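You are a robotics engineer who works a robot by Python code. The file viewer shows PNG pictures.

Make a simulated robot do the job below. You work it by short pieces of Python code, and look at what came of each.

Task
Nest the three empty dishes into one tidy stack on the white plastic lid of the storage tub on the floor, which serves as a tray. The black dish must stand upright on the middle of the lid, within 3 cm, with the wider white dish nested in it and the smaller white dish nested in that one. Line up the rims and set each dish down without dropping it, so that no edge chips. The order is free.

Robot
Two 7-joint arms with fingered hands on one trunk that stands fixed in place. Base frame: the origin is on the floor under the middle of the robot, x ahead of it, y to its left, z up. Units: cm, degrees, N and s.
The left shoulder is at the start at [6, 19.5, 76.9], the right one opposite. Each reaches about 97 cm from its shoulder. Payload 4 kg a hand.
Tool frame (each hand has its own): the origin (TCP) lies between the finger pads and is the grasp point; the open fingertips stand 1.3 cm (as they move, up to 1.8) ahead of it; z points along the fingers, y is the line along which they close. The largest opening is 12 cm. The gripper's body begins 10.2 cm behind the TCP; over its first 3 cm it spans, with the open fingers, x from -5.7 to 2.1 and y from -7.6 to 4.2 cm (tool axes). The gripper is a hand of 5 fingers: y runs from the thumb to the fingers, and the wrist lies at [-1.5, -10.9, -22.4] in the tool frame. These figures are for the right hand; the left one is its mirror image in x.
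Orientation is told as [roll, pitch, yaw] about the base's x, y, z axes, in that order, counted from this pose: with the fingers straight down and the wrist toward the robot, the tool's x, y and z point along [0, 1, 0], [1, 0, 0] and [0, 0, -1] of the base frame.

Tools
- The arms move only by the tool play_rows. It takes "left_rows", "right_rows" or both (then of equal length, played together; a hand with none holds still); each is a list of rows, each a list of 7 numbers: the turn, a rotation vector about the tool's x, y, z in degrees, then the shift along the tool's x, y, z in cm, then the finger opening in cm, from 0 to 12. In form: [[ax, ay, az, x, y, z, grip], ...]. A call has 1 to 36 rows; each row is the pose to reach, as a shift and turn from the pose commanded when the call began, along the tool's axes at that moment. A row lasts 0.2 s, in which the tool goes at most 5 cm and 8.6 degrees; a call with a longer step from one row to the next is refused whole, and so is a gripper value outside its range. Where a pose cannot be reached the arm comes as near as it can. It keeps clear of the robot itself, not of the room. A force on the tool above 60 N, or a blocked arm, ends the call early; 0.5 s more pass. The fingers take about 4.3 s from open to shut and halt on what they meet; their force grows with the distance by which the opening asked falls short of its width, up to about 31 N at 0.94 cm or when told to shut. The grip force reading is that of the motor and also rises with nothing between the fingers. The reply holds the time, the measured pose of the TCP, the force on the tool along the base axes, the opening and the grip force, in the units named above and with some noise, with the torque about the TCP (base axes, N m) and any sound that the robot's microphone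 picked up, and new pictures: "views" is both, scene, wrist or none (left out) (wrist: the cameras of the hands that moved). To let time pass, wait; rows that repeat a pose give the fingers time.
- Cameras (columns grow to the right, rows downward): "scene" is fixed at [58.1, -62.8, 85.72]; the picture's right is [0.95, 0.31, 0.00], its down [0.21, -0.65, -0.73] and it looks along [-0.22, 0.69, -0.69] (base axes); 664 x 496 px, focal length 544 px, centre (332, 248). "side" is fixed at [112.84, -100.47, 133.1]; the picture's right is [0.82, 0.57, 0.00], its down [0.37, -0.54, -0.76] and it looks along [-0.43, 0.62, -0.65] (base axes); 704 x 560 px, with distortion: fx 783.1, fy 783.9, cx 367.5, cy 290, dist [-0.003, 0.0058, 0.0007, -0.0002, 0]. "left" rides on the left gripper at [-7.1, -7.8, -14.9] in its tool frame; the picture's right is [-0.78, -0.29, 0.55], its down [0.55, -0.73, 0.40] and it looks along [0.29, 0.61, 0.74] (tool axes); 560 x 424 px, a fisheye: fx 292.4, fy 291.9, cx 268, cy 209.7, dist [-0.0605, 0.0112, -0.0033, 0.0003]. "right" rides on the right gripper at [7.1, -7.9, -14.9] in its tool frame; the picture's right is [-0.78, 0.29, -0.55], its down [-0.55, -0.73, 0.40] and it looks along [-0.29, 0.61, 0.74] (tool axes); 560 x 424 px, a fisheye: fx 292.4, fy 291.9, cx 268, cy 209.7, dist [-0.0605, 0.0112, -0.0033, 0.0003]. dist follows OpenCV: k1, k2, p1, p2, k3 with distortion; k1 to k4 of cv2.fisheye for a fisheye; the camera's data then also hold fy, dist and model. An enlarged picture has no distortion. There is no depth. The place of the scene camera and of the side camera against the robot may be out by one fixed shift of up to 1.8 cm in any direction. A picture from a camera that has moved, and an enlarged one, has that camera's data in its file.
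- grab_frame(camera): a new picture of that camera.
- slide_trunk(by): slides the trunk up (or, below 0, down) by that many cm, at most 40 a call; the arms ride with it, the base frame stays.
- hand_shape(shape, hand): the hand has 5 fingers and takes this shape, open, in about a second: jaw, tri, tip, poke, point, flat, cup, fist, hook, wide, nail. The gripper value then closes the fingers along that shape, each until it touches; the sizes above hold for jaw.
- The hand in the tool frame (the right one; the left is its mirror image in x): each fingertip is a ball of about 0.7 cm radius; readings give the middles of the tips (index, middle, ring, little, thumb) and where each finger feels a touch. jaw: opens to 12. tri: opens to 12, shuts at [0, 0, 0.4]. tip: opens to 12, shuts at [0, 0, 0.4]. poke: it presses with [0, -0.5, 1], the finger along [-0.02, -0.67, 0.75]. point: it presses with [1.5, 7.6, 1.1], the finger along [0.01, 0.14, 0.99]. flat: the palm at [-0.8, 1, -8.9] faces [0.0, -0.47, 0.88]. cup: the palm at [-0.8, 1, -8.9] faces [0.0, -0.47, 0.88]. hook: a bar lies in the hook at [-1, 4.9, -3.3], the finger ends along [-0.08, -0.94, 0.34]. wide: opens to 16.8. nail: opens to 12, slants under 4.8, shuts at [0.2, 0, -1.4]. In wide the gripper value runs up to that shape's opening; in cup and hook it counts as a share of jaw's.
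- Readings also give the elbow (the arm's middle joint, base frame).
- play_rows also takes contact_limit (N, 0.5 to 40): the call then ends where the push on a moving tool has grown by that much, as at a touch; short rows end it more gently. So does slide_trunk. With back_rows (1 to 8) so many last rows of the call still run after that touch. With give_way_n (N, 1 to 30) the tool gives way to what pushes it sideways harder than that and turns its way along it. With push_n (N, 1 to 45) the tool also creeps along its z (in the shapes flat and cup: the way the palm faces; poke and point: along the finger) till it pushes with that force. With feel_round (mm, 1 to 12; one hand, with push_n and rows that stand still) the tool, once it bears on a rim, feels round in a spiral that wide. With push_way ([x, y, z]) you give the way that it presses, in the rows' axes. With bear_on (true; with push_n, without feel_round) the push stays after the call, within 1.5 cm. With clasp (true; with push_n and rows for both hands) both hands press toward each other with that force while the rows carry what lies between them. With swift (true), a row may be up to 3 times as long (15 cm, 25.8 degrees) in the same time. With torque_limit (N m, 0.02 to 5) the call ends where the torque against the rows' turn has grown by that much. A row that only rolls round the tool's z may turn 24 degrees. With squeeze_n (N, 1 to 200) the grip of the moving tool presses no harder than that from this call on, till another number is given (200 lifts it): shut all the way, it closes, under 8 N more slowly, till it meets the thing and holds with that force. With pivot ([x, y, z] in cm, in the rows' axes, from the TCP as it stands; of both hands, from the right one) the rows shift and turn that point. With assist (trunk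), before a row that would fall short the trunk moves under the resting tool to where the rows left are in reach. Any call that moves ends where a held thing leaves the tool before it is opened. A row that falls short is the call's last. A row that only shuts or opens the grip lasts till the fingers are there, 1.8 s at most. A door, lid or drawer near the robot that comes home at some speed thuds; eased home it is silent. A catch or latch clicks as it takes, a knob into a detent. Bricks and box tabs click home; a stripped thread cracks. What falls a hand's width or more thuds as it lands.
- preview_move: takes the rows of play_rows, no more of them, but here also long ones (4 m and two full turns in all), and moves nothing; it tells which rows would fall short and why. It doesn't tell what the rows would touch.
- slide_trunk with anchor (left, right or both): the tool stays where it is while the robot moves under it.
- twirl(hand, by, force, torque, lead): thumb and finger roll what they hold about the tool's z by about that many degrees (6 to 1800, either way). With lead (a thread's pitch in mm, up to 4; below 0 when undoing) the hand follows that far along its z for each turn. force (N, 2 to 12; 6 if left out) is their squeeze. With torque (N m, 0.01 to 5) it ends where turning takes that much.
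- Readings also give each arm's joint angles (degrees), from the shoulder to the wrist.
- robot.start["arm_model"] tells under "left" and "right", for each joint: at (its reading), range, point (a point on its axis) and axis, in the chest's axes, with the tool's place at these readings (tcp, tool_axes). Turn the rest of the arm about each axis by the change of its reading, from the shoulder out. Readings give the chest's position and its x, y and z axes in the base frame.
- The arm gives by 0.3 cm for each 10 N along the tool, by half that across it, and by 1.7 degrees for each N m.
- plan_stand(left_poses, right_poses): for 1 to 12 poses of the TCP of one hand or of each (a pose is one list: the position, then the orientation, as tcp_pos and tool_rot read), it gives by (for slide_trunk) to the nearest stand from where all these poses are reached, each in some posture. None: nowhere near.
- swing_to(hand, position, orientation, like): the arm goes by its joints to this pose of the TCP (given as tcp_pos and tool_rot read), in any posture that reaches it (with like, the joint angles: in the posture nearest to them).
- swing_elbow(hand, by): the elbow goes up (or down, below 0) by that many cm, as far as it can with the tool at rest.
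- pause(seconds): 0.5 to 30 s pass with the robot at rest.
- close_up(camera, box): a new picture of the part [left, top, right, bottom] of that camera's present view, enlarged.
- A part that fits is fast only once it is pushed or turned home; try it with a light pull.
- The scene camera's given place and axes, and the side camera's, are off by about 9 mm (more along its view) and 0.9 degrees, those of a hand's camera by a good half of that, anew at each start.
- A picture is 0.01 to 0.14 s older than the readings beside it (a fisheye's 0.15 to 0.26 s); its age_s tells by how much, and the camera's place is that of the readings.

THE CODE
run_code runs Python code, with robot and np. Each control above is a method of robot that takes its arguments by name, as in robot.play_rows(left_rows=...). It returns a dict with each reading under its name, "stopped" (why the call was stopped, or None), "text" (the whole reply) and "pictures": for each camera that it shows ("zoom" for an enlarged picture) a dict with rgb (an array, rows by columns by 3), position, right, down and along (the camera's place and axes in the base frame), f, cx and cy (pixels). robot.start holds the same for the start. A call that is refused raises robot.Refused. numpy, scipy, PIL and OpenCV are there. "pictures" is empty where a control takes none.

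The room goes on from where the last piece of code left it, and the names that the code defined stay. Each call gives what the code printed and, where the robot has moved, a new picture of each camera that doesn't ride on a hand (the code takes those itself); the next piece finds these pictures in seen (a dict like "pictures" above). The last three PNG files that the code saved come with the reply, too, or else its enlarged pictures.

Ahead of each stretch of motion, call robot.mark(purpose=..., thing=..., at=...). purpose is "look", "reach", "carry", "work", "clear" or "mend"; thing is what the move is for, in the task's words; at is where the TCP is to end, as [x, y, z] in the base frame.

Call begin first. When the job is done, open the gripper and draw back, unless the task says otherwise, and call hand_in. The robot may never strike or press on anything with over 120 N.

Request:
begin()

```text
The code runs in /workdir/runs/start0.
time: 0.0
left_tcp_pos: [44.56, 19.84, 45.43]
left_tool_rot: [0.1, -0.1, 0.0]
left_ft_force: [-0.4, 0.2, -0.6]
left_ft_torque: [0.0, 0.0, 0.03]
left_grip_width: 11.96
left_finger_force: 0.0
left_shape: jaw
left_fingertips: [[-0.6, 6.74, 0.44], [1.1, 6.78, 0.47], [2.79, 6.93, 0.03], [4.28, 6.88, -1.78], [0.03, -6.7, 0.18]]
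left_joint angles: [-2.2, 36.0, -1.2, 137.0, 29.9, -34.1, -36.2]
left_elbow: [29.41, 27.78, 101.9]
right_tcp_pos: [49.23, -26.25, 54.06]
right_tool_rot: [0.1, 0.1, 0.0]
right_ft_force: [0.3, 0.0, -0.3]
right_ft_torque: [-0.03, -0.01, 0.0]
right_grip_width: 12.0
right_finger_force: 0.1
right_shape: jaw
right_fingertips: [[0.63, 6.69, 0.54], [-1.12, 6.62, 0.48], [-2.79, 6.78, 0.04], [-4.31, 6.91, -1.86], [-0.01, -6.66, 0.21]]
right_joint angles: [-19.8, 24.1, -26.4, 129.6, 28.4, -10.4, -37.3]
right_elbow: [23.13, -26.05, 107.17]
trunk travel left (down, up): [-19.1, 39.9]
chest position: [-1.28, -0.04, 77.23]
chest axes: [[0.9999, -0.0002, 0.0152], [0.0002, 1.0, 0.0001], [-0.0152, -0.0001, 0.9999]]
at 0 s; pictures: scene, side
```

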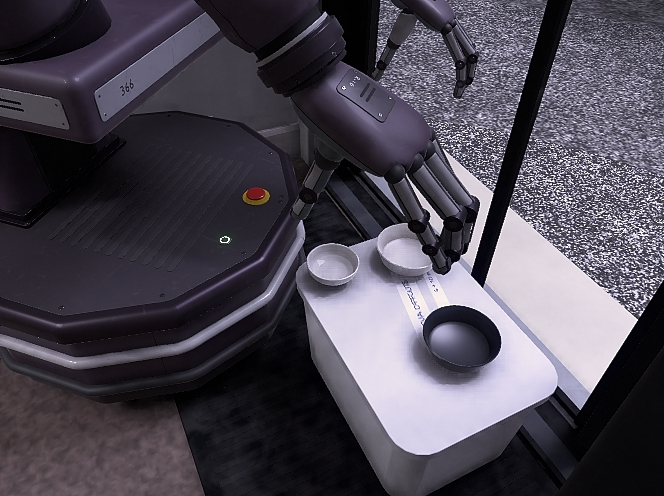

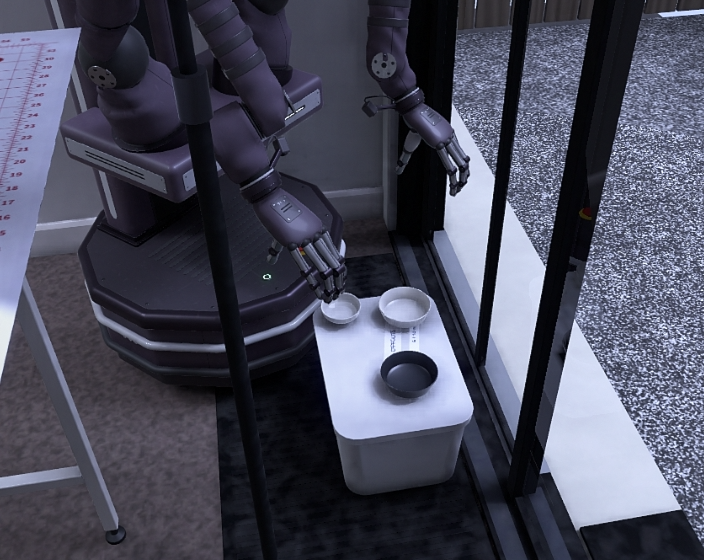

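```python
from PIL import Image
import json
print(robot.start.keys())
print(robot.start['arm_model'])
P={}
for c in ['scene','side','left','right']:
    r=robot.grab_frame(camera=c); P[c]=r['pictures'][c]
    print(c,{k:v for k,v in P[c].items() if k!='rgb'})
Image.fromarray(P['left']['rgb']).save('l.png');Image.fromarray(P['right']['rgb']).save('r.png')
z=robot.close_up(camera='scene',box=[280,200,580,496]); Z1=z['pictures']['zoom']; print({k:v for k,v in Z1.items() if k!='rgb'},Z1['rgb'].shape)
Image.fromarray(Z1['rgb']).save('z1.png')
```

```text
dict_keys(['stopped', 'text', 'time', 'left_tcp_pos', 'left_tool_rot', 'left_ft_force', 'left_ft_torque', 'left_grip_width', 'left_finger_force', 'left_shape', 'left_fingertips', 'left_joint angles', 'left_elbow', 'right_tcp_pos', 'right_tool_rot', 'right_ft_force', 'right_ft_torque', 'right_grip_width', 'right_finger_force', 'right_shape', 'right_fingertips', 'right_joint angles', 'right_elbow', 'trunk travel left (down, up)', 'chest position', 'chest axes', 'pictures', 'arm_model'])
{'left': {'at': [-2.23, 35.96, -1.2, 136.96, 29.94, -34.13, -36.21], 'range': [[-129.0, 129.0], [-84.0, 118.0], [-147.0, 147.0], [2.0, 147.0], [-164.0, 164.0], [-115.0, 115.0], [-172.0, 172.0]], 'point': [[6.93, 13.77, -15.96], [7.16, 19.47, -0.35], [13.49, 22.18, 7.67], [31.26, 27.7, 24.28], [36.25, 24.03, 14.08], [35.75, 21.29, -10.67], [39.8, 21.29, -16.38]], 'axis': [[0.0143, 0.343, 0.9393], [0.0336, 0.9386, -0.3433], [-0.5984, -0.2562, -0.7591], [0.0168, 0.9433, -0.3316], [-0.1093, 0.3314, 0.9372], [-0.4815, 0.8071, -0.3416], [-0.5784, 0.0002, 0.8157]], 'slides': [False, False, False, False, False, False, False], 'tcp': [45.96, 19.79, -33.35], 'tool_axes': [[0.0004, 1.0, 0.0001], [0.9996, -0.0004, -0.029], [-0.029, 0.0001, -0.9996]]}, 'right':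 {'at': [-19.81, 24.11, -26.4, 129.59, 28.45, -10.42, -37.28], 'range': [[-129.0, 129.0], [-84.0, 118.0], [-147.0, 147.0], [2.0, 147.0], [-164.0, 164.0], [-115.0, 115.0], [-172.0, 172.0]], 'point': [[6.93, -13.76, -15.96], [7.16, -19.46, -0.35], [11.37, -21.39, 9.15], [24.63, -25.93, 29.79], [33.08, -25.22, 21.4], [40.7, -27.71, -2.19], [44.75, -27.7, -7.91]], 'axis': [[-0.0143, 0.3428, -0.9393], [-0.3339, 0.8838, 0.3277], [0.3981, -0.1829, 0.8989], [0.0809, 0.9831, 0.1642], [0.4504, 0.1109, -0.8859], [0.4947, 0.7951, 0.351], [0.5774, 0.0012, -0.8165]], 'slides': [False, False, False, False, False, False, False], 'tcp': [50.89, -26.18, -24.87], 'tool_axes': [[0.0002, 1.0, 0.0016], [0.9996, -0.0001, -0.0302], [-0.0302, 0.0016, -0.9996]]}}
scene {'position': array([ 58.1 , -62.8 ,  85.72]), 'right': array([0.9521, 0.3057, 0.    ]), 'down': array([ 0.21  , -0.6541, -0.7267]), 'along': array([-0.2221,  0.6919, -0.687 ]), 'f': 544.1, 'cx': 332.0, 'cy': 248.0, 'age_s': 0.046}
side {'position': array([ 112.84, -100.47,  133.1 ]), 'right': array([0.8208, 0.5712, 0.    ]), 'down': array([ 0.373 , -0.536 , -0.7574]), 'along': array([-0.4326,  0.6217, -0.653 ]), 'f': 783.1, 'cx': 367.5, 'cy': 290.0, 'fy': 783.9, 'dist': array([-0.003 ,  0.0058,  0.0007, -0.0002,  0.    ]), 'model': 'radial', 'age_s': 0.106}
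left {'position': array([36.67, 12.71, 60.17]), 'right': array([-0.2899, -0.7849, -0.5476]), 'down': array([-0.7339,  0.5495, -0.3991]), 'along': array([ 0.6142,  0.2861, -0.7354]), 'f': 292.4, 'cx': 268.0, 'cy': 209.7, 'fy': 291.9, 'dist': array([-0.0605,  0.0112, -0.0033,  0.0003]), 'model': 'fisheye', 'age_s': 0.221}
right {'position': array([ 41.37, -19.19,  68.95]), 'right': array([ 0.2922, -0.7858,  0.5451]), 'down': array([-0.7358, -0.5488, -0.3967]), 'along': array([ 0.6109, -0.2852, -0.7386]), 'f': 292.4, 'cx': 268.0, 'cy': 209.7, 'fy': 291.9, 'dist': array([-0.0605,  0.0112, -0.0033,  0.0003]), 'model': 'fisheye', 'age_s': 0.203}
{'position': array([ 58.1 , -62.8 ,  85.72]), 'right': array([0.9521, 0.3057, 0.    ]), 'down': array([ 0.21  , -0.6541, -0.7267]), 'along': array([-0.2221,  0.6919, -0.687 ]), 'f': 911.8, 'cx': 167.8, 'cy': 80.4, 'age_s': 0.046} (496, 664, 3)
at 0 s; pictures: l.png, r.png, z1.png
```

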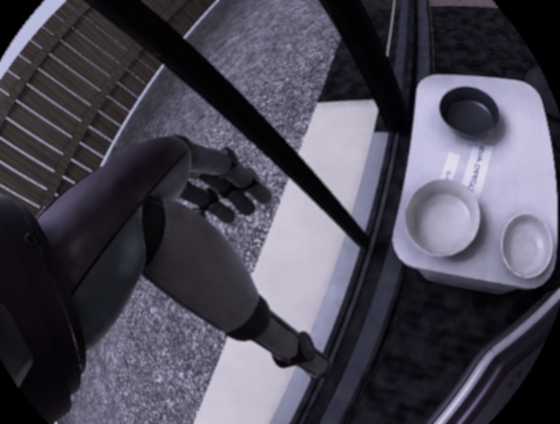

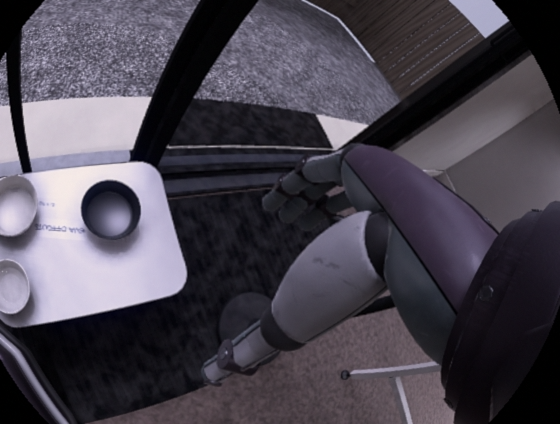

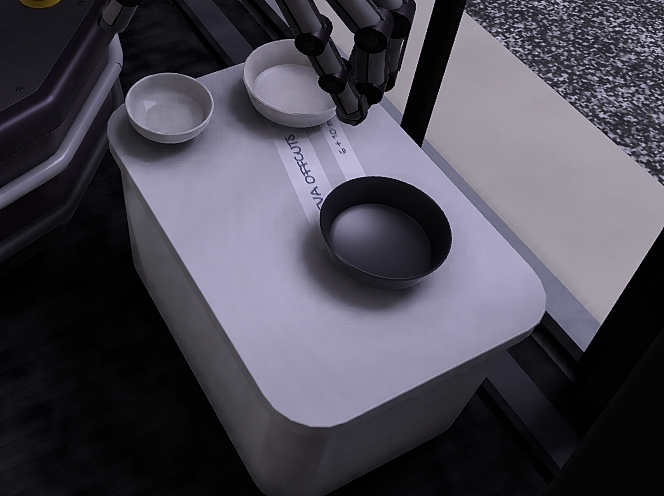

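```python
def zoom(c,box,name=None):
    z=robot.close_up(camera=c,box=box)['pictures']['zoom']
    if name: Image.fromarray(z['rgb']).save(name)
    return z
Z2=zoom('side',[290,270,500,450],'z2.png')
Z3=zoom('left',[370,60,560,300],'z3.png')
Z4=zoom('right',[0,140,210,340],'z4.png')
for z in (Z2,Z3,Z4): print({k:v for k,v in z.items() if k!='rgb'},z['rgb'].shape)
```

```text
{'position': array([ 112.84, -100.47,  133.1 ]), 'right': array([0.8208, 0.5712, 0.    ]), 'down': array([ 0.373 , -0.536 , -0.7574]), 'along': array([-0.4326,  0.6217, -0.653 ]), 'f': 2454.2, 'cx': 265.6, 'cy': 62.5, 'age_s': 0.106} (563, 704, 3)
{'position': array([36.67, 12.71, 60.17]), 'right': array([-0.2899, -0.7849, -0.5476]), 'down': array([-0.7339,  0.5495, -0.3991]), 'along': array([ 0.6142,  0.2861, -0.7354]), 'f': 203.6, 'cx': 123.2, 'cy': 436.4, 'age_s': 0.221} (560, 560, 3)
{'position': array([ 41.37, -19.19,  68.95]), 'right': array([ 0.2922, -0.7858,  0.5451]), 'down': array([-0.7358, -0.5488, -0.3967]), 'along': array([ 0.6109, -0.2852, -0.7386]), 'f': 373.1, 'cx': 635.3, 'cy': 198.2, 'age_s': 0.203} (560, 560, 3)
at 0 s; pictures: z2.png, z3.png, z4.png
```

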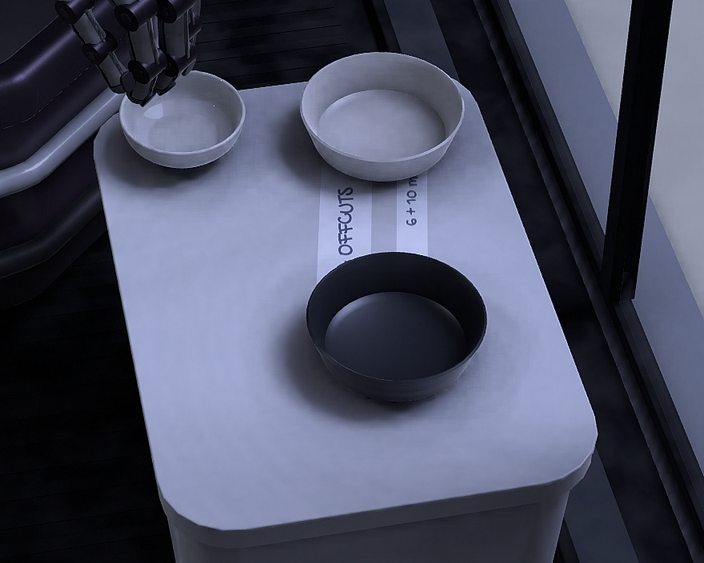

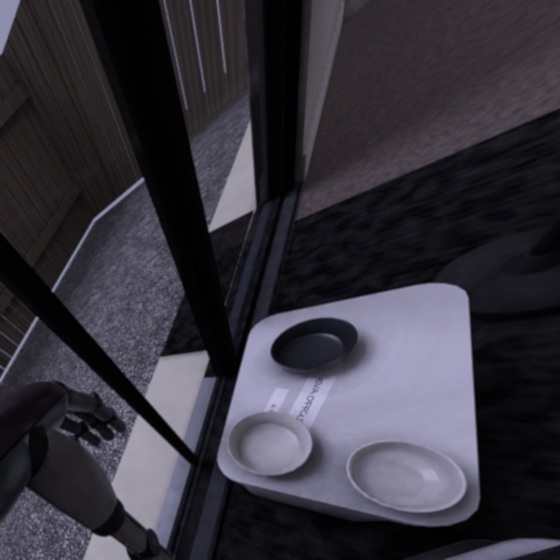

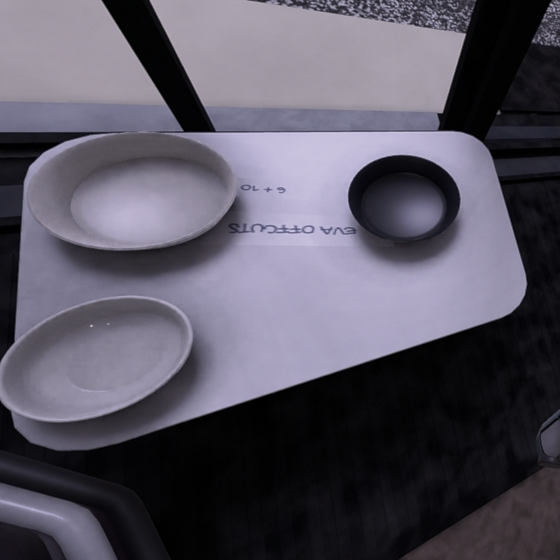

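```python
Zb1=zoom('scene',[405,290,525,385],'a.png')
Zb2=zoom('side',[350,330,470,425],'b.png')
Zw2=zoom('side',[315,260,440,360],'c.png')
Zw1=zoom('scene',[295,205,445,315])
for z in (Zb1,Zb2,Zw2,Zw1): print({k:v for k,v in z.items() if k in('f','cx','cy')},z['rgb'].shape)
```

```text
{'f': 2840.8, 'cx': -362.4, 'cy': -219.3} (496, 664, 3)
{'f': 4594.1, 'cx': 102.6, 'cy': -231.1} (563, 704, 3)
{'f': 4411.4, 'cx': 295.4, 'cy': 169.1} (563, 704, 3)
{'f': 2408.6, 'cx': 163.8, 'cy': 194.9} (496, 664, 3)
at 0 s; pictures: a.png, b.png, c.png
```

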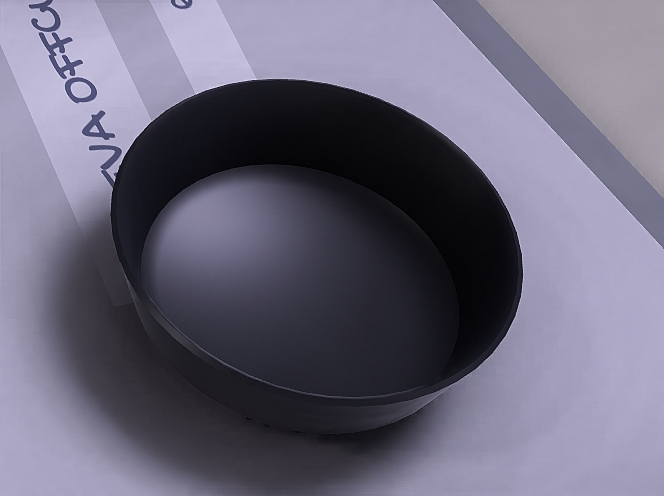

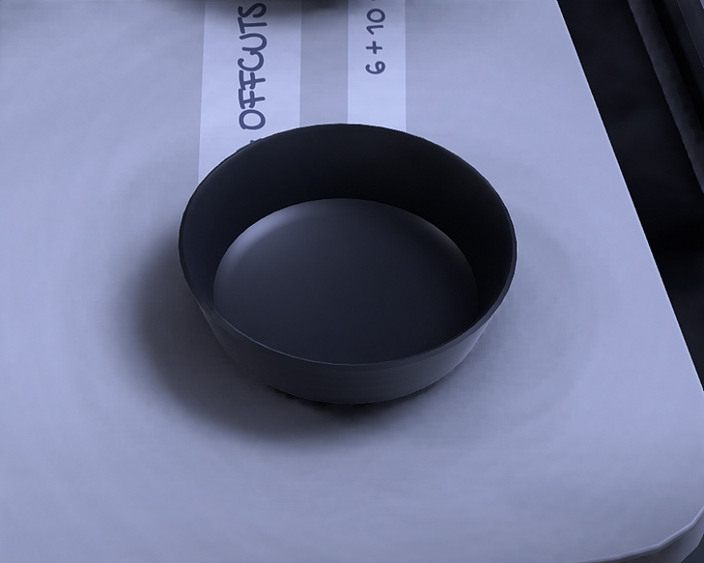

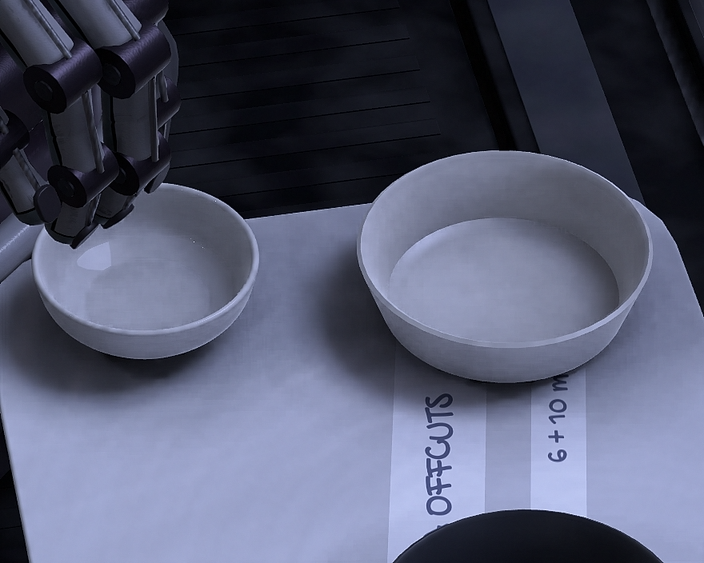

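```python
Image.fromarray(Zw1['rgb']).save('a.png')
im=Image.fromarray(P['left']['rgb']).crop((380,60,560,300)).resize((720,960),Image.BICUBIC); im.save('b.png')
im=Image.fromarray(P['right']['rgb']).crop((0,140,200,340)).resize((800,800),Image.BICUBIC); im.save('c.png')
```

```text
at 0 s; pictures: a.png, b.png, c.png
```

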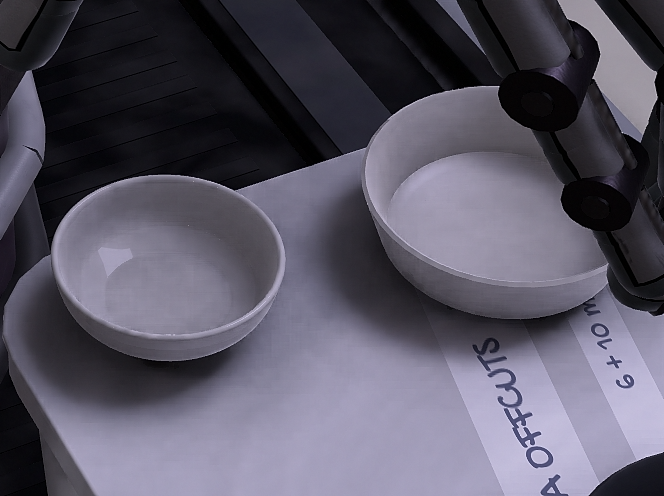

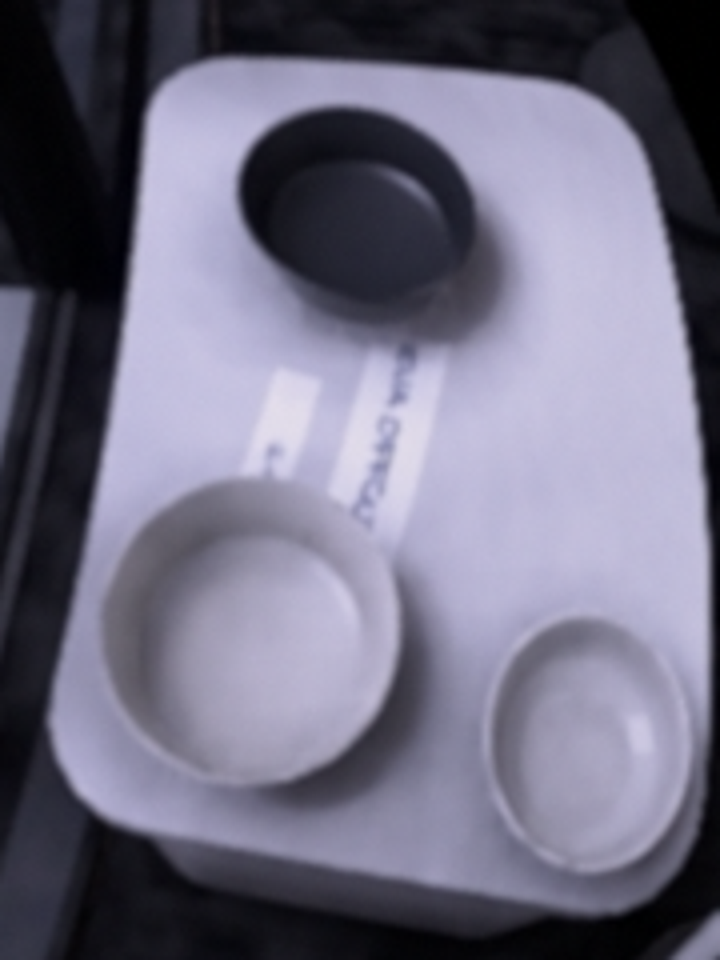

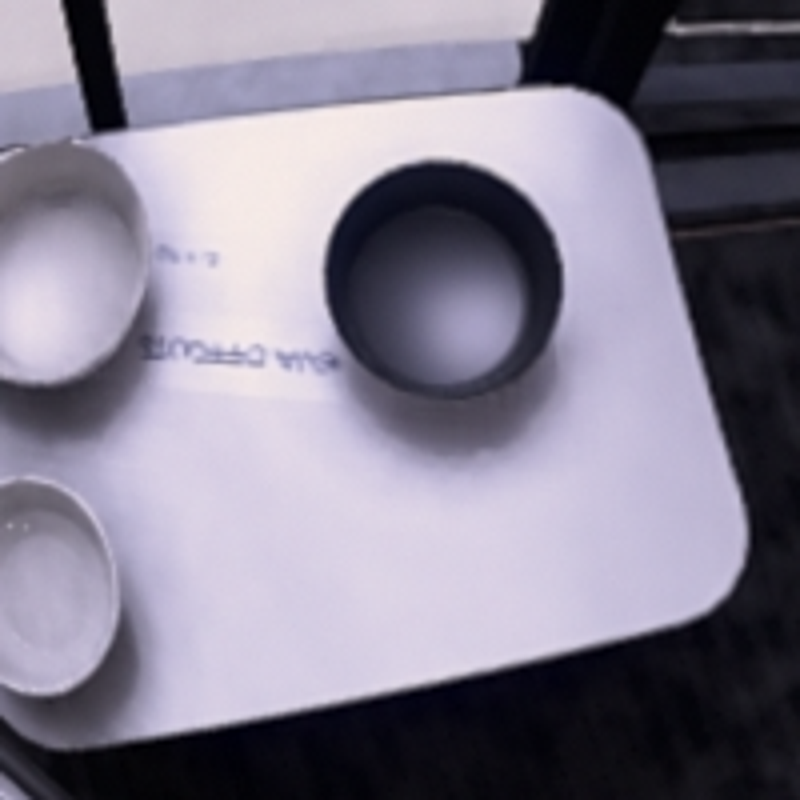

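```python
import cv2
from scipy.optimize import least_squares
from scipy.spatial.transform import Rotation as Rot
def camR(p):
    R=np.array([p['right'],p['down'],p['along']],float).T
    u,s,vt=np.linalg.svd(R); return u@vt
def rays_cam(p,uv):
    uv=np.array(uv,float).reshape(-1,2)
    K=np.array([[p['f'],0,p['cx']],[0,p.get('fy',p['f']),p['cy']],[0,0,1]])
    m=p.get('model')
    if m=='fisheye':
        x=(uv[:,0]-p['cx'])/p['f']; y=(uv[:,1]-p['cy'])/p['fy']; td=np.hypot(x,y); t=td.copy(); k=p['dist']
        for i in range(30): t=td/(1+k[0]*t**2+k[1]*t**4+k[2]*t**6+k[3]*t**8)
        d=np.c_[x/td*np.sin(t),y/td*np.sin(t),np.cos(t)]; return d
    elif m=='radial': n=cv2.undistortPoints(uv.reshape(-1,1,2),K,np.array(p['dist'])).reshape(-1,2)
    else: n=(uv-[p['cx'],p['cy']])/p['f']
    d=np.c_[n,np.ones(len(n))]; return d/np.linalg.norm(d,axis=1)[:,None]
def campose(p,c=None):
    R=camR(p); o=np.array(p['position'],float)
    if c is not None:
        o=o+R@c[:3]; R=R@Rot.from_rotvec(np.radians(c[3:])).as_matrix()
    return o,R
def proj(p,X,c=None):
    o,R=campose(p,c); Y=(np.array(X,float).reshape(-1,3)-o)@R
    m=p.get('model')
    if m=='fisheye':
        r=np.hypot(Y[:,0],Y[:,1]); t=np.arctan2(r,Y[:,2]); k=p['dist']; td=t*(1+k[0]*t**2+k[1]*t**4+k[2]*t**6+k[3]*t**8)
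        return np.c_[p['f']*td*Y[:,0]/r+p['cx'],p['fy']*td*Y[:,1]/r+p['cy']]
    K=np.array([[p['f'],0,p['cx']],[0,p.get('fy',p['f']),p['cy']],[0,0,1]])
    return cv2.projectPoints(Y,np.zeros(3),np.zeros(3),K,np.array(p.get('dist',np.zeros(5)),float))[0].reshape(-1,2)
def onz(p,uv,z,c=None):
    o,R=campose(p,c); d=rays_cam(p,uv)@R.T; t=(z-o[2])/d[:,2]; return o+d*t[:,None]
L=lambda a:(np.array(a,float)+.5)/4-.5+[380,60]
Rr=lambda a:(np.array(a,float)+.5)/4-.5+[0,140]
obs=[ # (obj, cam, pic, pts)
('B','scene',Zb1,[(111,215),(120,165),(150,123),(200,93),(280,79),(350,89),(420,119),(480,171),(515,227),(523,270),(512,325),(480,367),(430,393),(370,405),(300,398),(230,374),(170,330),(130,280)]),
('B','side',Zb2,[(179,245),(190,200),(230,157),(290,130),(345,123),(410,133),(470,164),(508,210),(517,250),(505,295),(470,333),(410,361),(345,369),(280,358),(220,323),(190,285)]),
('B','left',P['left'],L([(238,185),(255,143),(295,113),(345,105),(400,120),(450,162),(477,220),(465,265),(425,295),(375,305),(310,290),(260,245)])),
('B','right',P['right'],Rr([(325,275),(340,215),(380,175),(440,159),(500,176),(545,220),(564,290),(548,350),(510,385),(450,400),(390,384),(345,340)])),
('W','side',Zw2,[(357,245),(370,205),(410,170),(460,154),(505,150),(560,158),(610,181),(643,216),(653,255),(640,295),(600,328),(550,344),(505,348),(450,340),(400,316),(368,280)]),
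('W','scene',Zw1,[(362,175),(370,140),(400,108),(440,92),(480,86),(375,215),(410,252),(460,277),(520,287),(570,283),(600,272)]),
('W','left',P['left'],L([(101,625),(120,555),(170,500),(245,476),(320,495),(380,550),(402,625),(385,700),(330,762),(245,787),(170,762),(120,700)])),
('W','right',P['right'],Rr([(65,139),(115,160),(143,200),(153,255),(140,315),(100,365),(45,387),(5,380),(15,152)])),
('S','scene',Zw1,[(51,255),(62,218),(100,188),(165,174),(225,186),(268,216),(286,260),(275,298),(235,327),(170,341),(110,329),(68,296)]),
('S','side',Zw2,[(32,260),(40,232),(175,184),(220,199),(250,228),(259,258),(247,295),(205,325),(145,336),(85,324),(45,295)]),
('S','left',P['left'],L([(483,730),(497,665),(535,624),(580,612),(635,632),(675,685),(692,750),(675,820),(635,860),(585,873),(530,848),(495,795)])),
('S','right',P['right'],Rr([(30,476),(75,492),(108,535),(121,595),(110,650),(80,685),(40,697),(5,685)])),
]
# lid edges: 0 = left long (robot side), 1 = near short (-y), 2 = window side long, 3 = far short
lid=[(0,'scene',Z1,[(131,174),(190,277),(262,395)]),(1,'scene',Z1,[(340,423),(430,379),(525,333)]),(2,'scene',Z1,[(400,127),(460,194),(530,272)]),(3,'scene',Zw1,[(240,189),(300,169),(360,149)]),
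(0,'side',Z2,[(97,175),(125,325),(157,480)]),(1,'side',Z2,[(225,530),(390,506),(555,482)]),(2,'side',Z2,[(480,113),(535,257),(592,405)]),(3,'side',Zw2,[(250,218),(310,210),(368,203)]),
(0,'right',P['right'],Rr([(130,743),(400,689),(680,623)])),(1,'right',P['right'],Rr([(660,180),(697,340),(740,495)])),(2,'right',P['right'],Rr([(140,129),(330,105),(520,87)])),
(0,'left',P['left'],L([(655,190),(690,370),(710,560)])),(1,'left',P['left'],L([(250,57),(400,66),(540,80)])),(2,'left',P['left'],L([(140,150),(112,400),(58,670)])),(3,'left',P['left'],L([(150,835),(350,873),(540,908)]))]
CN=['scene','side','left','right']
def unpack(x):
    D={'B':x[0:4],'W':x[4:8],'S':x[8:12]}; Ld=x[12:18]; C={n:x[18+6*i:24+6*i] for i,n in enumerate(CN)}; return D,Ld,C
def res(x,detail=False):
    D,Ld,C=unpack(x); out=[]
    for ob,cn,p,pts in obs:
        d=D[ob]; X=onz(p,pts,d[2],C[cn]); e=np.hypot(X[:,0]-d[0],X[:,1]-d[1])-d[3]; out.append(e/0.1)
        if detail: print(ob,cn,e.mean().round(2),e.std().round(2))
    a=np.radians(Ld[3]); u=np.array([np.cos(a),np.sin(a)]); v=np.array([-u[1],u[0]])
    for k,cn,p,pts in lid:
        X=onz(p,pts,Ld[2],C[cn])[:,:2]-Ld[:2]
        e=[-X@u-Ld[4],-X@v-Ld[5],X@u-Ld[4],X@v-Ld[5]][k]; out.append(e/0.12)
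        if detail: print(k,cn,e.round(2))
    for n in CN:
        s=(1.0,0.55) if n in('scene','side') else (0.3,0.3)
        out.append(C[n][:3]/s[0]); out.append(C[n][3:]/s[1])
    return np.concatenate(out)
x0=np.r_[58,-15,27,5.5, 45,0,27,5.3, 36,-8,26,4, 52,-12,23,25,13,19,np.zeros(24)]
s=least_squares(res,x0); D,Ld,C=unpack(s.x); res(s.x,True)
np.set_printoptions(precision=2,suppress=True)
print(D,Ld,C); print(np.sqrt(np.diag(np.linalg.inv(s.jac.T@s.jac)))[:18])
```

```text
B scene 0.03 0.04
B side 0.01 0.03
B left -0.04 0.1
B right -0.01 0.06
W side 0.02 0.04
W scene 0.0 0.03
W left -0.05 0.06
W right 0.02 0.06
S scene 0.01 0.04
S side -0.01 0.05
S left 0.01 0.1
S right -0.03 0.04
0 scene [-0.14  0.08 -0.02]
1 scene [-0.08 -0.04  0.03]
2 scene [-0.03 -0.17 -0.31]
3 scene [-0.09 -0.06 -0.02]
0 side [ 0.03  0.05 -0.11]
1 side [-0.07 -0.03  0.  ]
2 side [-0.08  0.01  0.12]
3 side [-0.02  0.01 -0.  ]
0 right [ 0.05 -0.09 -0.09]
1 right [ 0.19 -0.01 -0.12]
2 right [-0.02  0.04  0.09]
0 left [0.08 0.02 0.14]
1 left [ 0.04 -0.01  0.1 ]
2 left [0.24 0.08 0.04]
3 left [0.09 0.04 0.05]
{'B': array([ 60.3 , -10.98,  23.44,   5.47]), 'W': array([49.32,  4.68, 23.52,  5.49]), 'S': array([38.57, -3.16, 23.41,  4.25])} [53.49 -8.04 20.42 44.68 13.31 18.81] {'scene': array([-1.2 ,  0.1 ,  1.38,  0.05,  0.39, -1.48]), 'side': array([-0.18,  0.11,  0.52,  0.04,  0.12,  0.56]), 'left': array([-0.02,  0.09,  0.05,  0.01,  0.08,  0.28]), 'right': array([ 0.27, -0.13,  0.02,  0.16,  0.07, -0.27])}
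[0.26 0.24 0.36 0.04 0.24 0.25 0.36 0.04 0.24 0.24 0.36 0.03 0.25 0.25
 0.38 0.22 0.09 0.12]
at 0 s; pictures: none, as the robot has not moved
```

```python
def fitc(ob,sets):
    d=D[ob]
    def f(x):
        return np.concatenate([np.hypot(*(onz(p,pts,x[0],C[cn])[:,:2]-d[:2]).T)-x[1] for cn,p,pts in sets])
    s=least_squares(f,[21,4]); print(ob,s.x,s.fun.std())
fitc('B',[('scene',Zb1,[(141,265),(155,222),(200,180),(270,164),(340,177),(410,218),(450,270),(459,320),(450,360)]),('side',Zb2,[(214,285),(230,243),(280,210),(345,198),(410,212),(455,243),(477,290)])])
fitc('W',[('side',Zw2,[(390,278),(405,250),(450,225),(505,217),(560,228),(600,255),(619,295)]),('scene',Zw1,[(387,215),(400,186),(440,160),(490,152),(540,160)])])
fitc('B',[('side',Zb2,[(222,348),(250,378),(300,398),(345,403),(400,397),(450,372)])])
fitc('W',[('side',Zw2,[(400,340),(440,369),(505,382),(570,370),(610,340)]),('scene',Zw1,[(390,260),(430,298),(480,315),(530,319),(580,308)])])
def circ(cx,cy,z,r,n=72):
    t=np.linspace(0,2*np.pi,n); return np.c_[cx+r*np.cos(t),cy+r*np.sin(t),np.full(n,z)]
za=zoom('scene',[300,232,372,298]); zb=zoom('side',[368,280,440,338]); zc=zoom('scene',[415,300,510,385])
def br(z,g=0.6): return (255*(z['rgb']/255.)**g).astype(np.uint8)
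Image.fromarray(br(za,.8)).save('a.png');Image.fromarray(br(zb,.8)).save('b.png');Image.fromarray(br(zc,.5)).save('c.png')
```

```text
B [21.02  4.35] 0.040642893404903443
W [21.14  4.33] 0.03430558969961377
B [20.94  4.73] 0.06188158579350592
W [20.9   4.58] 0.05430901226128173
at 0 s; pictures: a.png, b.png, c.png
```

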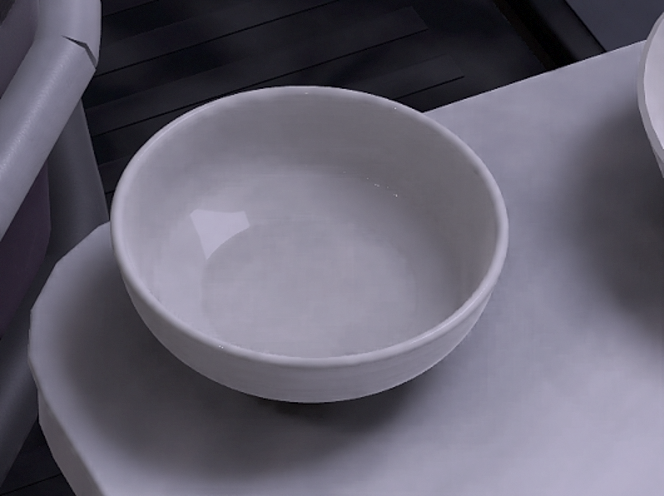

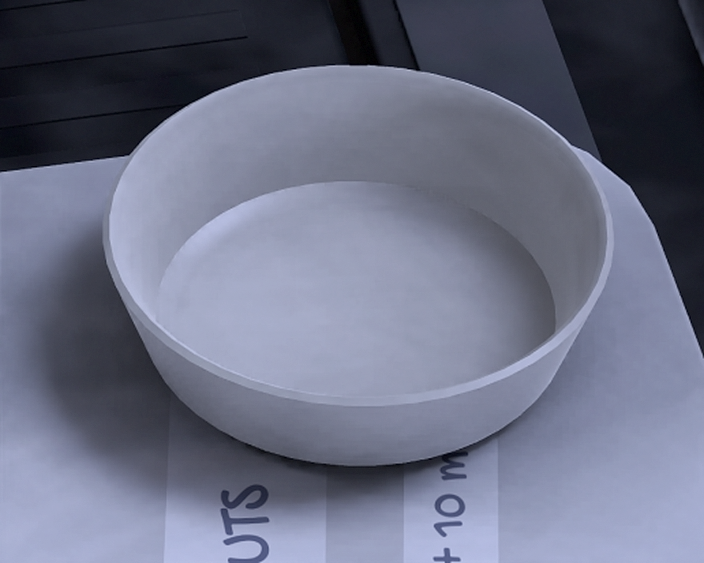

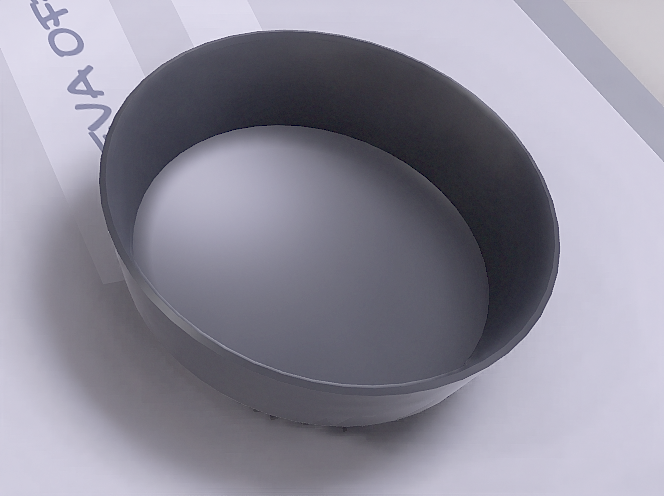

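```python
Ha=zoom('side',[375,100,495,210]); Hb=zoom('scene',[275,110,495,290]); Hc=zoom('side',[250,210,370,310])
Image.fromarray(br(Ha,.55)).save('a.png');Image.fromarray(br(Hb,.55)).save('b.png');Image.fromarray(br(Hc,.55)).save('c.png')
```

```text
at 0 s; pictures: a.png, b.png, c.png
```

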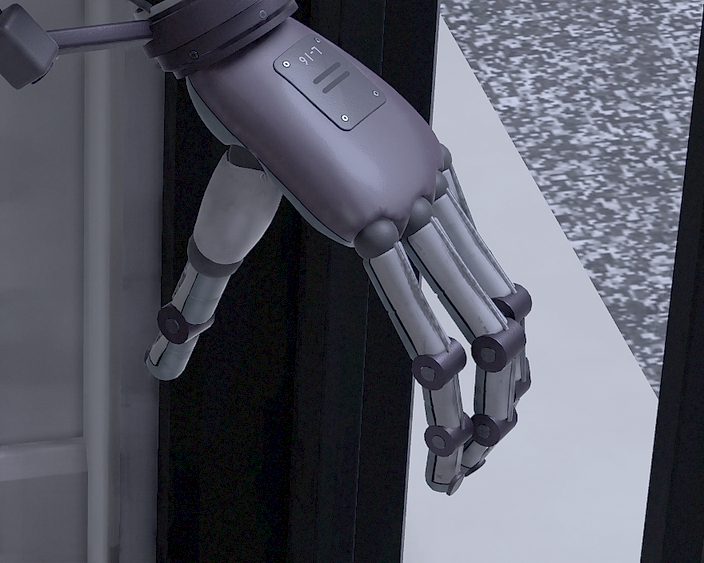

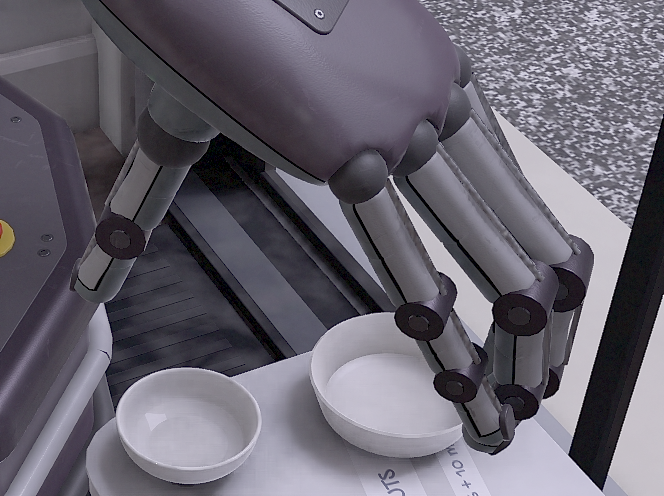

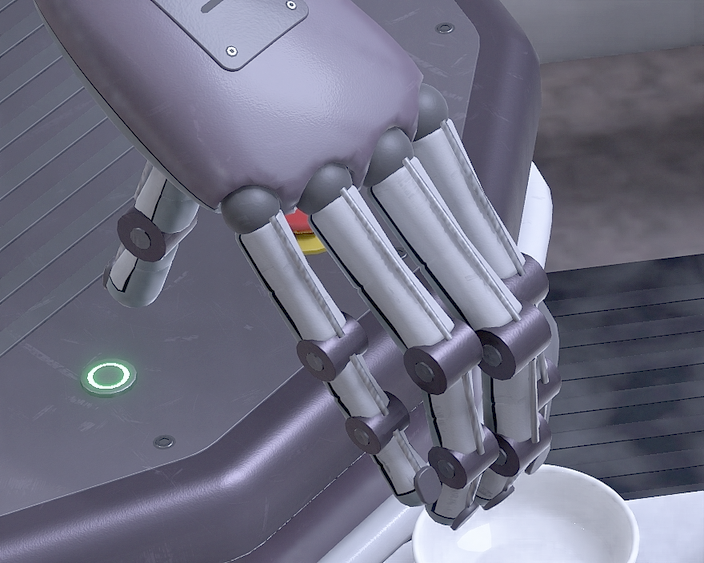

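```python
def ray(p,uv,c=None):
    o,R=campose(p,c); return o,rays_cam(p,uv)@R.T
def onplane(p,uv,n,dist,c=None):
    o,d=ray(p,uv,c); n=np.array(n,float); t=(dist-o@n)/(d@n); return o+d*t[:,None]
print('thumb',onplane(Ha,[(163,363),(185,320),(212,262),(245,160)],[0,1,0],19.85,C['side'])-[44.56,19.84,45.43])
print('index',onplane(Ha,[(443,475),(448,436),(438,365),(377,237)],[0,1,0],19.1,C['side'])-[44.56,19.84,45.43])
print('rthumb',onplane(Hb,[(97,280),(122,232),(172,135)],[0,1,0],-26.25,C['scene'])-[49.23,-26.25,54.06])
def tri(lst):
    A=np.zeros((3,3));b=np.zeros(3)
    for p,uv,c in lst:
        o,d=ray(p,[uv],c); d=d[0]; M=np.eye(3)-np.outer(d,d); A+=M;b+=M@o
    return np.linalg.solve(A,b)
print('thumb tri',tri([(Hb,(97,280),C['scene']),(Hc,(132,283),C['side'])])-[49.23,-26.25,54.06], tri([(Hb,(124,222),C['scene']),(Hc,(153,225),C['side'])])-[49.23,-26.25,54.06])
def line3(sets,zs=(0,20,40,60,80,100)):
    N=[];b=[]
    for p,uvs,c in sets:
        o,d=ray(p,uvs,c); n=np.cross(d[0],d[1]); n/=np.linalg.norm(n); N.append(n); b.append(n@o)
    N=np.array(N);b=np.array(b)
    return np.array([np.r_[np.linalg.lstsq(N[:,:2],b-N[:,2]*z,rcond=None)[0],z] for z in zs])
print('thin',line3([(P['scene'],[(478,280),(558,5)],C['scene']),(P['side'],[(483,360),(525,5)],C['side']),(P['left'],[(362,243),(130,20)],C['left']),(P['right'],[(27,170),(13,40)],C['right'])]))
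print('thick',line3([(P['side'],[(524,490),(617,5)],C['side']),(P['left'],[(392,125),(345,5)],C['left']),(P['right'],[(146,160),(225,10)],C['right'])]))
print('lamp base',onz(P['right'],[(248,322)],1,C['right']))
print('lamp pole ray',[onz(P['side'],[(266,555)],z,C['side']) for z in (0,10,20)])
print('door bottom',onz(P['side'],[(430,235),(483,365),(524,495)],3,C['side']))
```

```text
thumb [[-7.06  0.01 -1.51]
 [-6.05  0.01  0.88]
 [-4.86  0.01  3.98]
 [-3.5   0.01  9.  ]]
index [[ 6.59 -0.74 -1.53]
 [ 6.68 -0.74  0.33]
 [ 6.01 -0.74  3.35]
 [ 2.97 -0.74  8.04]]
rthumb [[-6.98  0.   -1.39]
 [-6.08  0.    0.87]
 [-4.45  0.    4.99]]
thumb tri [-6.83 -0.37 -1.19] [-5.91 -0.22  1.31]
thin [[ 62.48  18.23   0.  ]
 [ 62.39  18.14  20.  ]
 [ 62.31  18.06  40.  ]
 [ 62.22  17.98  60.  ]
 [ 62.13  17.89  80.  ]
 [ 62.04  17.81 100.  ]]
thick [[ 85.76  -6.32   0.  ]
 [ 85.39  -6.78  20.  ]
 [ 85.02  -7.23  40.  ]
 [ 84.66  -7.69  60.  ]
 [ 84.29  -8.15  80.  ]
 [ 83.92  -8.6  100.  ]]
lamp base [[ 62.72 -52.3    1.  ]]
lamp pole ray [array([[ 51.87, -46.61,   0.  ]]), array([[ 56.44, -50.66,  10.  ]]), array([[ 61.01, -54.71,  20.  ]])]
door bottom [[28.01 52.42  3.  ]
 [63.47 16.69  3.  ]
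 [86.5  -9.77  3.  ]]
at 0 s; pictures: none, as the robot has not moved
```

```python
R0=np.array([[0,1,0],[1,0,0],[0,0,-1]],float).T
def Rrpy(rpy): return Rot.from_euler('xyz',rpy,degrees=True).as_matrix()@R0
def rpyR(R): return Rot.from_matrix(R@R0.T).as_euler('xyz',degrees=True)
def Rg(yaw,tilt=0): return Rrpy([0,0,yaw])@Rot.from_rotvec([np.radians(tilt),0,0]).as_matrix()
cmd={'p':np.array(robot.start['right_tcp_pos'],float),'R':Rrpy([0,0,0]),'g':12.0}
def row(p,R,g):
    return list(map(float,np.r_[np.degrees(Rot.from_matrix(cmd['R'].T@R).as_rotvec()),cmd['R'].T@(np.array(p)-cmd['p']),g]))
from math import comb
def path(ctrl,R1=None,g1=None,n=10):
    pts=np.array([cmd['p']]+[np.array(c,float) for c in ctrl]); m=len(pts)-1
    R1=cmd['R'] if R1 is None else R1; g1=cmd['g'] if g1 is None else g1
    rv=Rot.from_matrix(cmd['R'].T@R1).as_rotvec(); out=[]
    for i in range(1,n+1):
        s=.5-.5*np.cos(np.pi*i/n)
        p=sum(comb(m,k)*s**k*(1-s)**(m-k)*pts[k] for k in range(m+1))
        out.append((p,cmd['R']@Rot.from_rotvec(rv*s).as_matrix(),cmd['g']+(g1-cmd['g'])*s))
    return out
def show(r):
    print({k.replace('right_',''):v for k,v in r.items() if (k.startswith('right_') or k in('stopped','time','left_tcp_pos') or 'sound' in k)})
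last=None
def play(poses,**kw):
    global last
    r=robot.play_rows(right_rows=[row(*q) for q in poses],**kw); last=r
    if r['stopped'] is None: cmd['p'],cmd['R'],cmd['g']=np.array(poses[-1][0]),poses[-1][1],poses[-1][2]
    else: cmd['p']=np.array(r['right_tcp_pos'],float); cmd['R']=Rrpy(r['right_tool_rot']); cmd['g']=poses[-1][2]
    show(r); return r
RG=Rg(20,-3); print(rpyR(RG))
ps=[[60.3,-11,23.5],[53.5,-8,23.5],[49.3,4.7,23.5],[38.6,-3.2,23.5]]
print(robot.plan_stand(right_poses=[p+list(map(float,rpyR(RG))) for p in ps])['text'])
seq=[[60.3,-11,28],ps[0],ps[1],[53.5,-8,28],[49.3,4.7,28],ps[2],[49.3,4.7,29],[53.5,-8,29],[38.6,-3.2,28],ps[3],[38.6,-3.2,29],[53.5,-8,29]]
print(robot.preview_move(right_rows=[row(p,RG,12) for p in seq])['text'])
print('estop',tri([(P['scene'],(225,240),C['scene']),(P['side'],(267,277),C['side'])]))
zt=tri([(P['scene'],(225,240),C['scene']),(P['side'],(267,277),C['side'])])[2]
print(onz(P['scene'],[(300,215),(295,250),(260,290),(180,322),(290,160)],zt,C['scene']))
```

```text
[ 0. -3. 20.]
by: 0.0
every row is in reach
right fingertips at the last pose, as now bent (base frame): [[59.7, -5.0, 28.7], [60.2, -6.6, 28.7], [60.9, -8.2, 29.2], [61.4, -9.6, 31.0], [47.3, -10.2, 28.3]]
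estop [21.18 -6.16 25.2 ]
[[ 30.24   3.83  25.2 ]
 [ 32.59  -4.5   25.2 ]
 [ 30.87 -14.18  25.2 ]
 [ 22.94 -23.35  25.2 ]
 [ 22.57  18.49  25.2 ]]
at 0 s; pictures: scene, side
```

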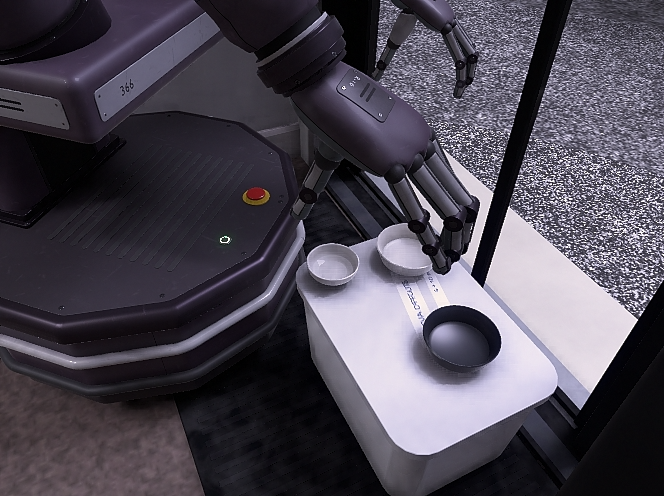

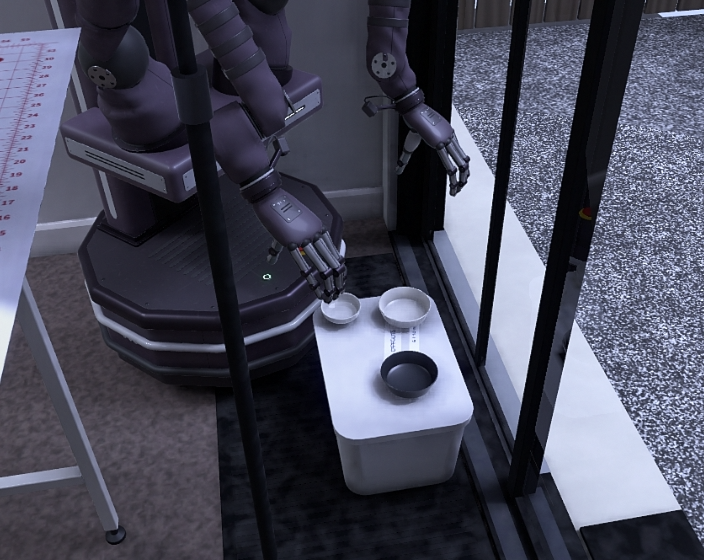

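```python
pB=np.array([D['B'][0],D['B'][1],0])+RG[:,0]*0.15
robot.mark(purpose='reach',thing='black dish',at=[float(pB[0]),float(pB[1]),23.0])
r=robot.hand_shape(shape='wide',hand='right'); show(r); cmd['g']=min(16.8,r['right_grip_width'])
r=play(path([[pB[0],pB[1],40],[pB[0],pB[1],26.8]],RG,13.2,n=13))
def shots(box1,box2):
    global S1,S2,S3
    S1=zoom('scene',box1); S2=zoom('side',box2); S3=robot.grab_frame(camera='right')['pictures']['right']
    Image.fromarray(br(S1,.65)).save('a.png');Image.fromarray(br(S2,.65)).save('b.png');Image.fromarray(br(S3,.8)).resize((1120,848),Image.BICUBIC).save('c.png')
shots([385,255,545,385],[345,305,470,405])
```

```text
{'stopped': None, 'time': 0.9, 'left_tcp_pos': [44.57, 19.88, 45.38], 'tcp_pos': [49.25, -26.2, 54.02], 'tool_rot': [0.1, 0.0, 0.0], 'ft_force': [0.3, 0.1, 0.5], 'ft_torque': [0.0, 0.0, -0.02], 'grip_width': 16.74, 'finger_force': 0.0, 'shape': 'wide', 'fingertips': [[0.53, 9.08, -1.34], [-1.09, 9.14, -1.28], [-2.73, 9.05, -1.62], [-4.61, 9.06, -3.39], [0.02, -9.02, -1.5]], 'joint angles': [-19.5, 24.1, -26.1, 129.8, 28.3, -10.7, -37.1], 'elbow': [22.76, -25.82, 107.48]}
{'stopped': None, 'time': 5.0, 'left_tcp_pos': [44.58, 19.87, 45.4], 'tcp_pos': [60.28, -10.69, 26.49], 'tool_rot': [-0.2, -2.9, 20.1], 'ft_force': [-0.2, -0.1, 0.0], 'ft_torque': [0.01, 0.03, -0.01], 'grip_width': 13.26, 'finger_force': 0.1, 'shape': 'wide', 'fingertips': [[0.55, 7.29, 0.1], [-1.08, 7.42, 0.16], [-2.64, 7.41, -0.31], [-4.38, 7.45, -2.24], [0.08, -7.32, -0.2]], 'joint angles': [-1.0, 75.6, -2.1, 94.7, 4.8, -26.6, -30.2], 'elbow': [41.12, -20.81, 81.71]}
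at 5 s; pictures: scene, side, a.png, b.png, c.png
```

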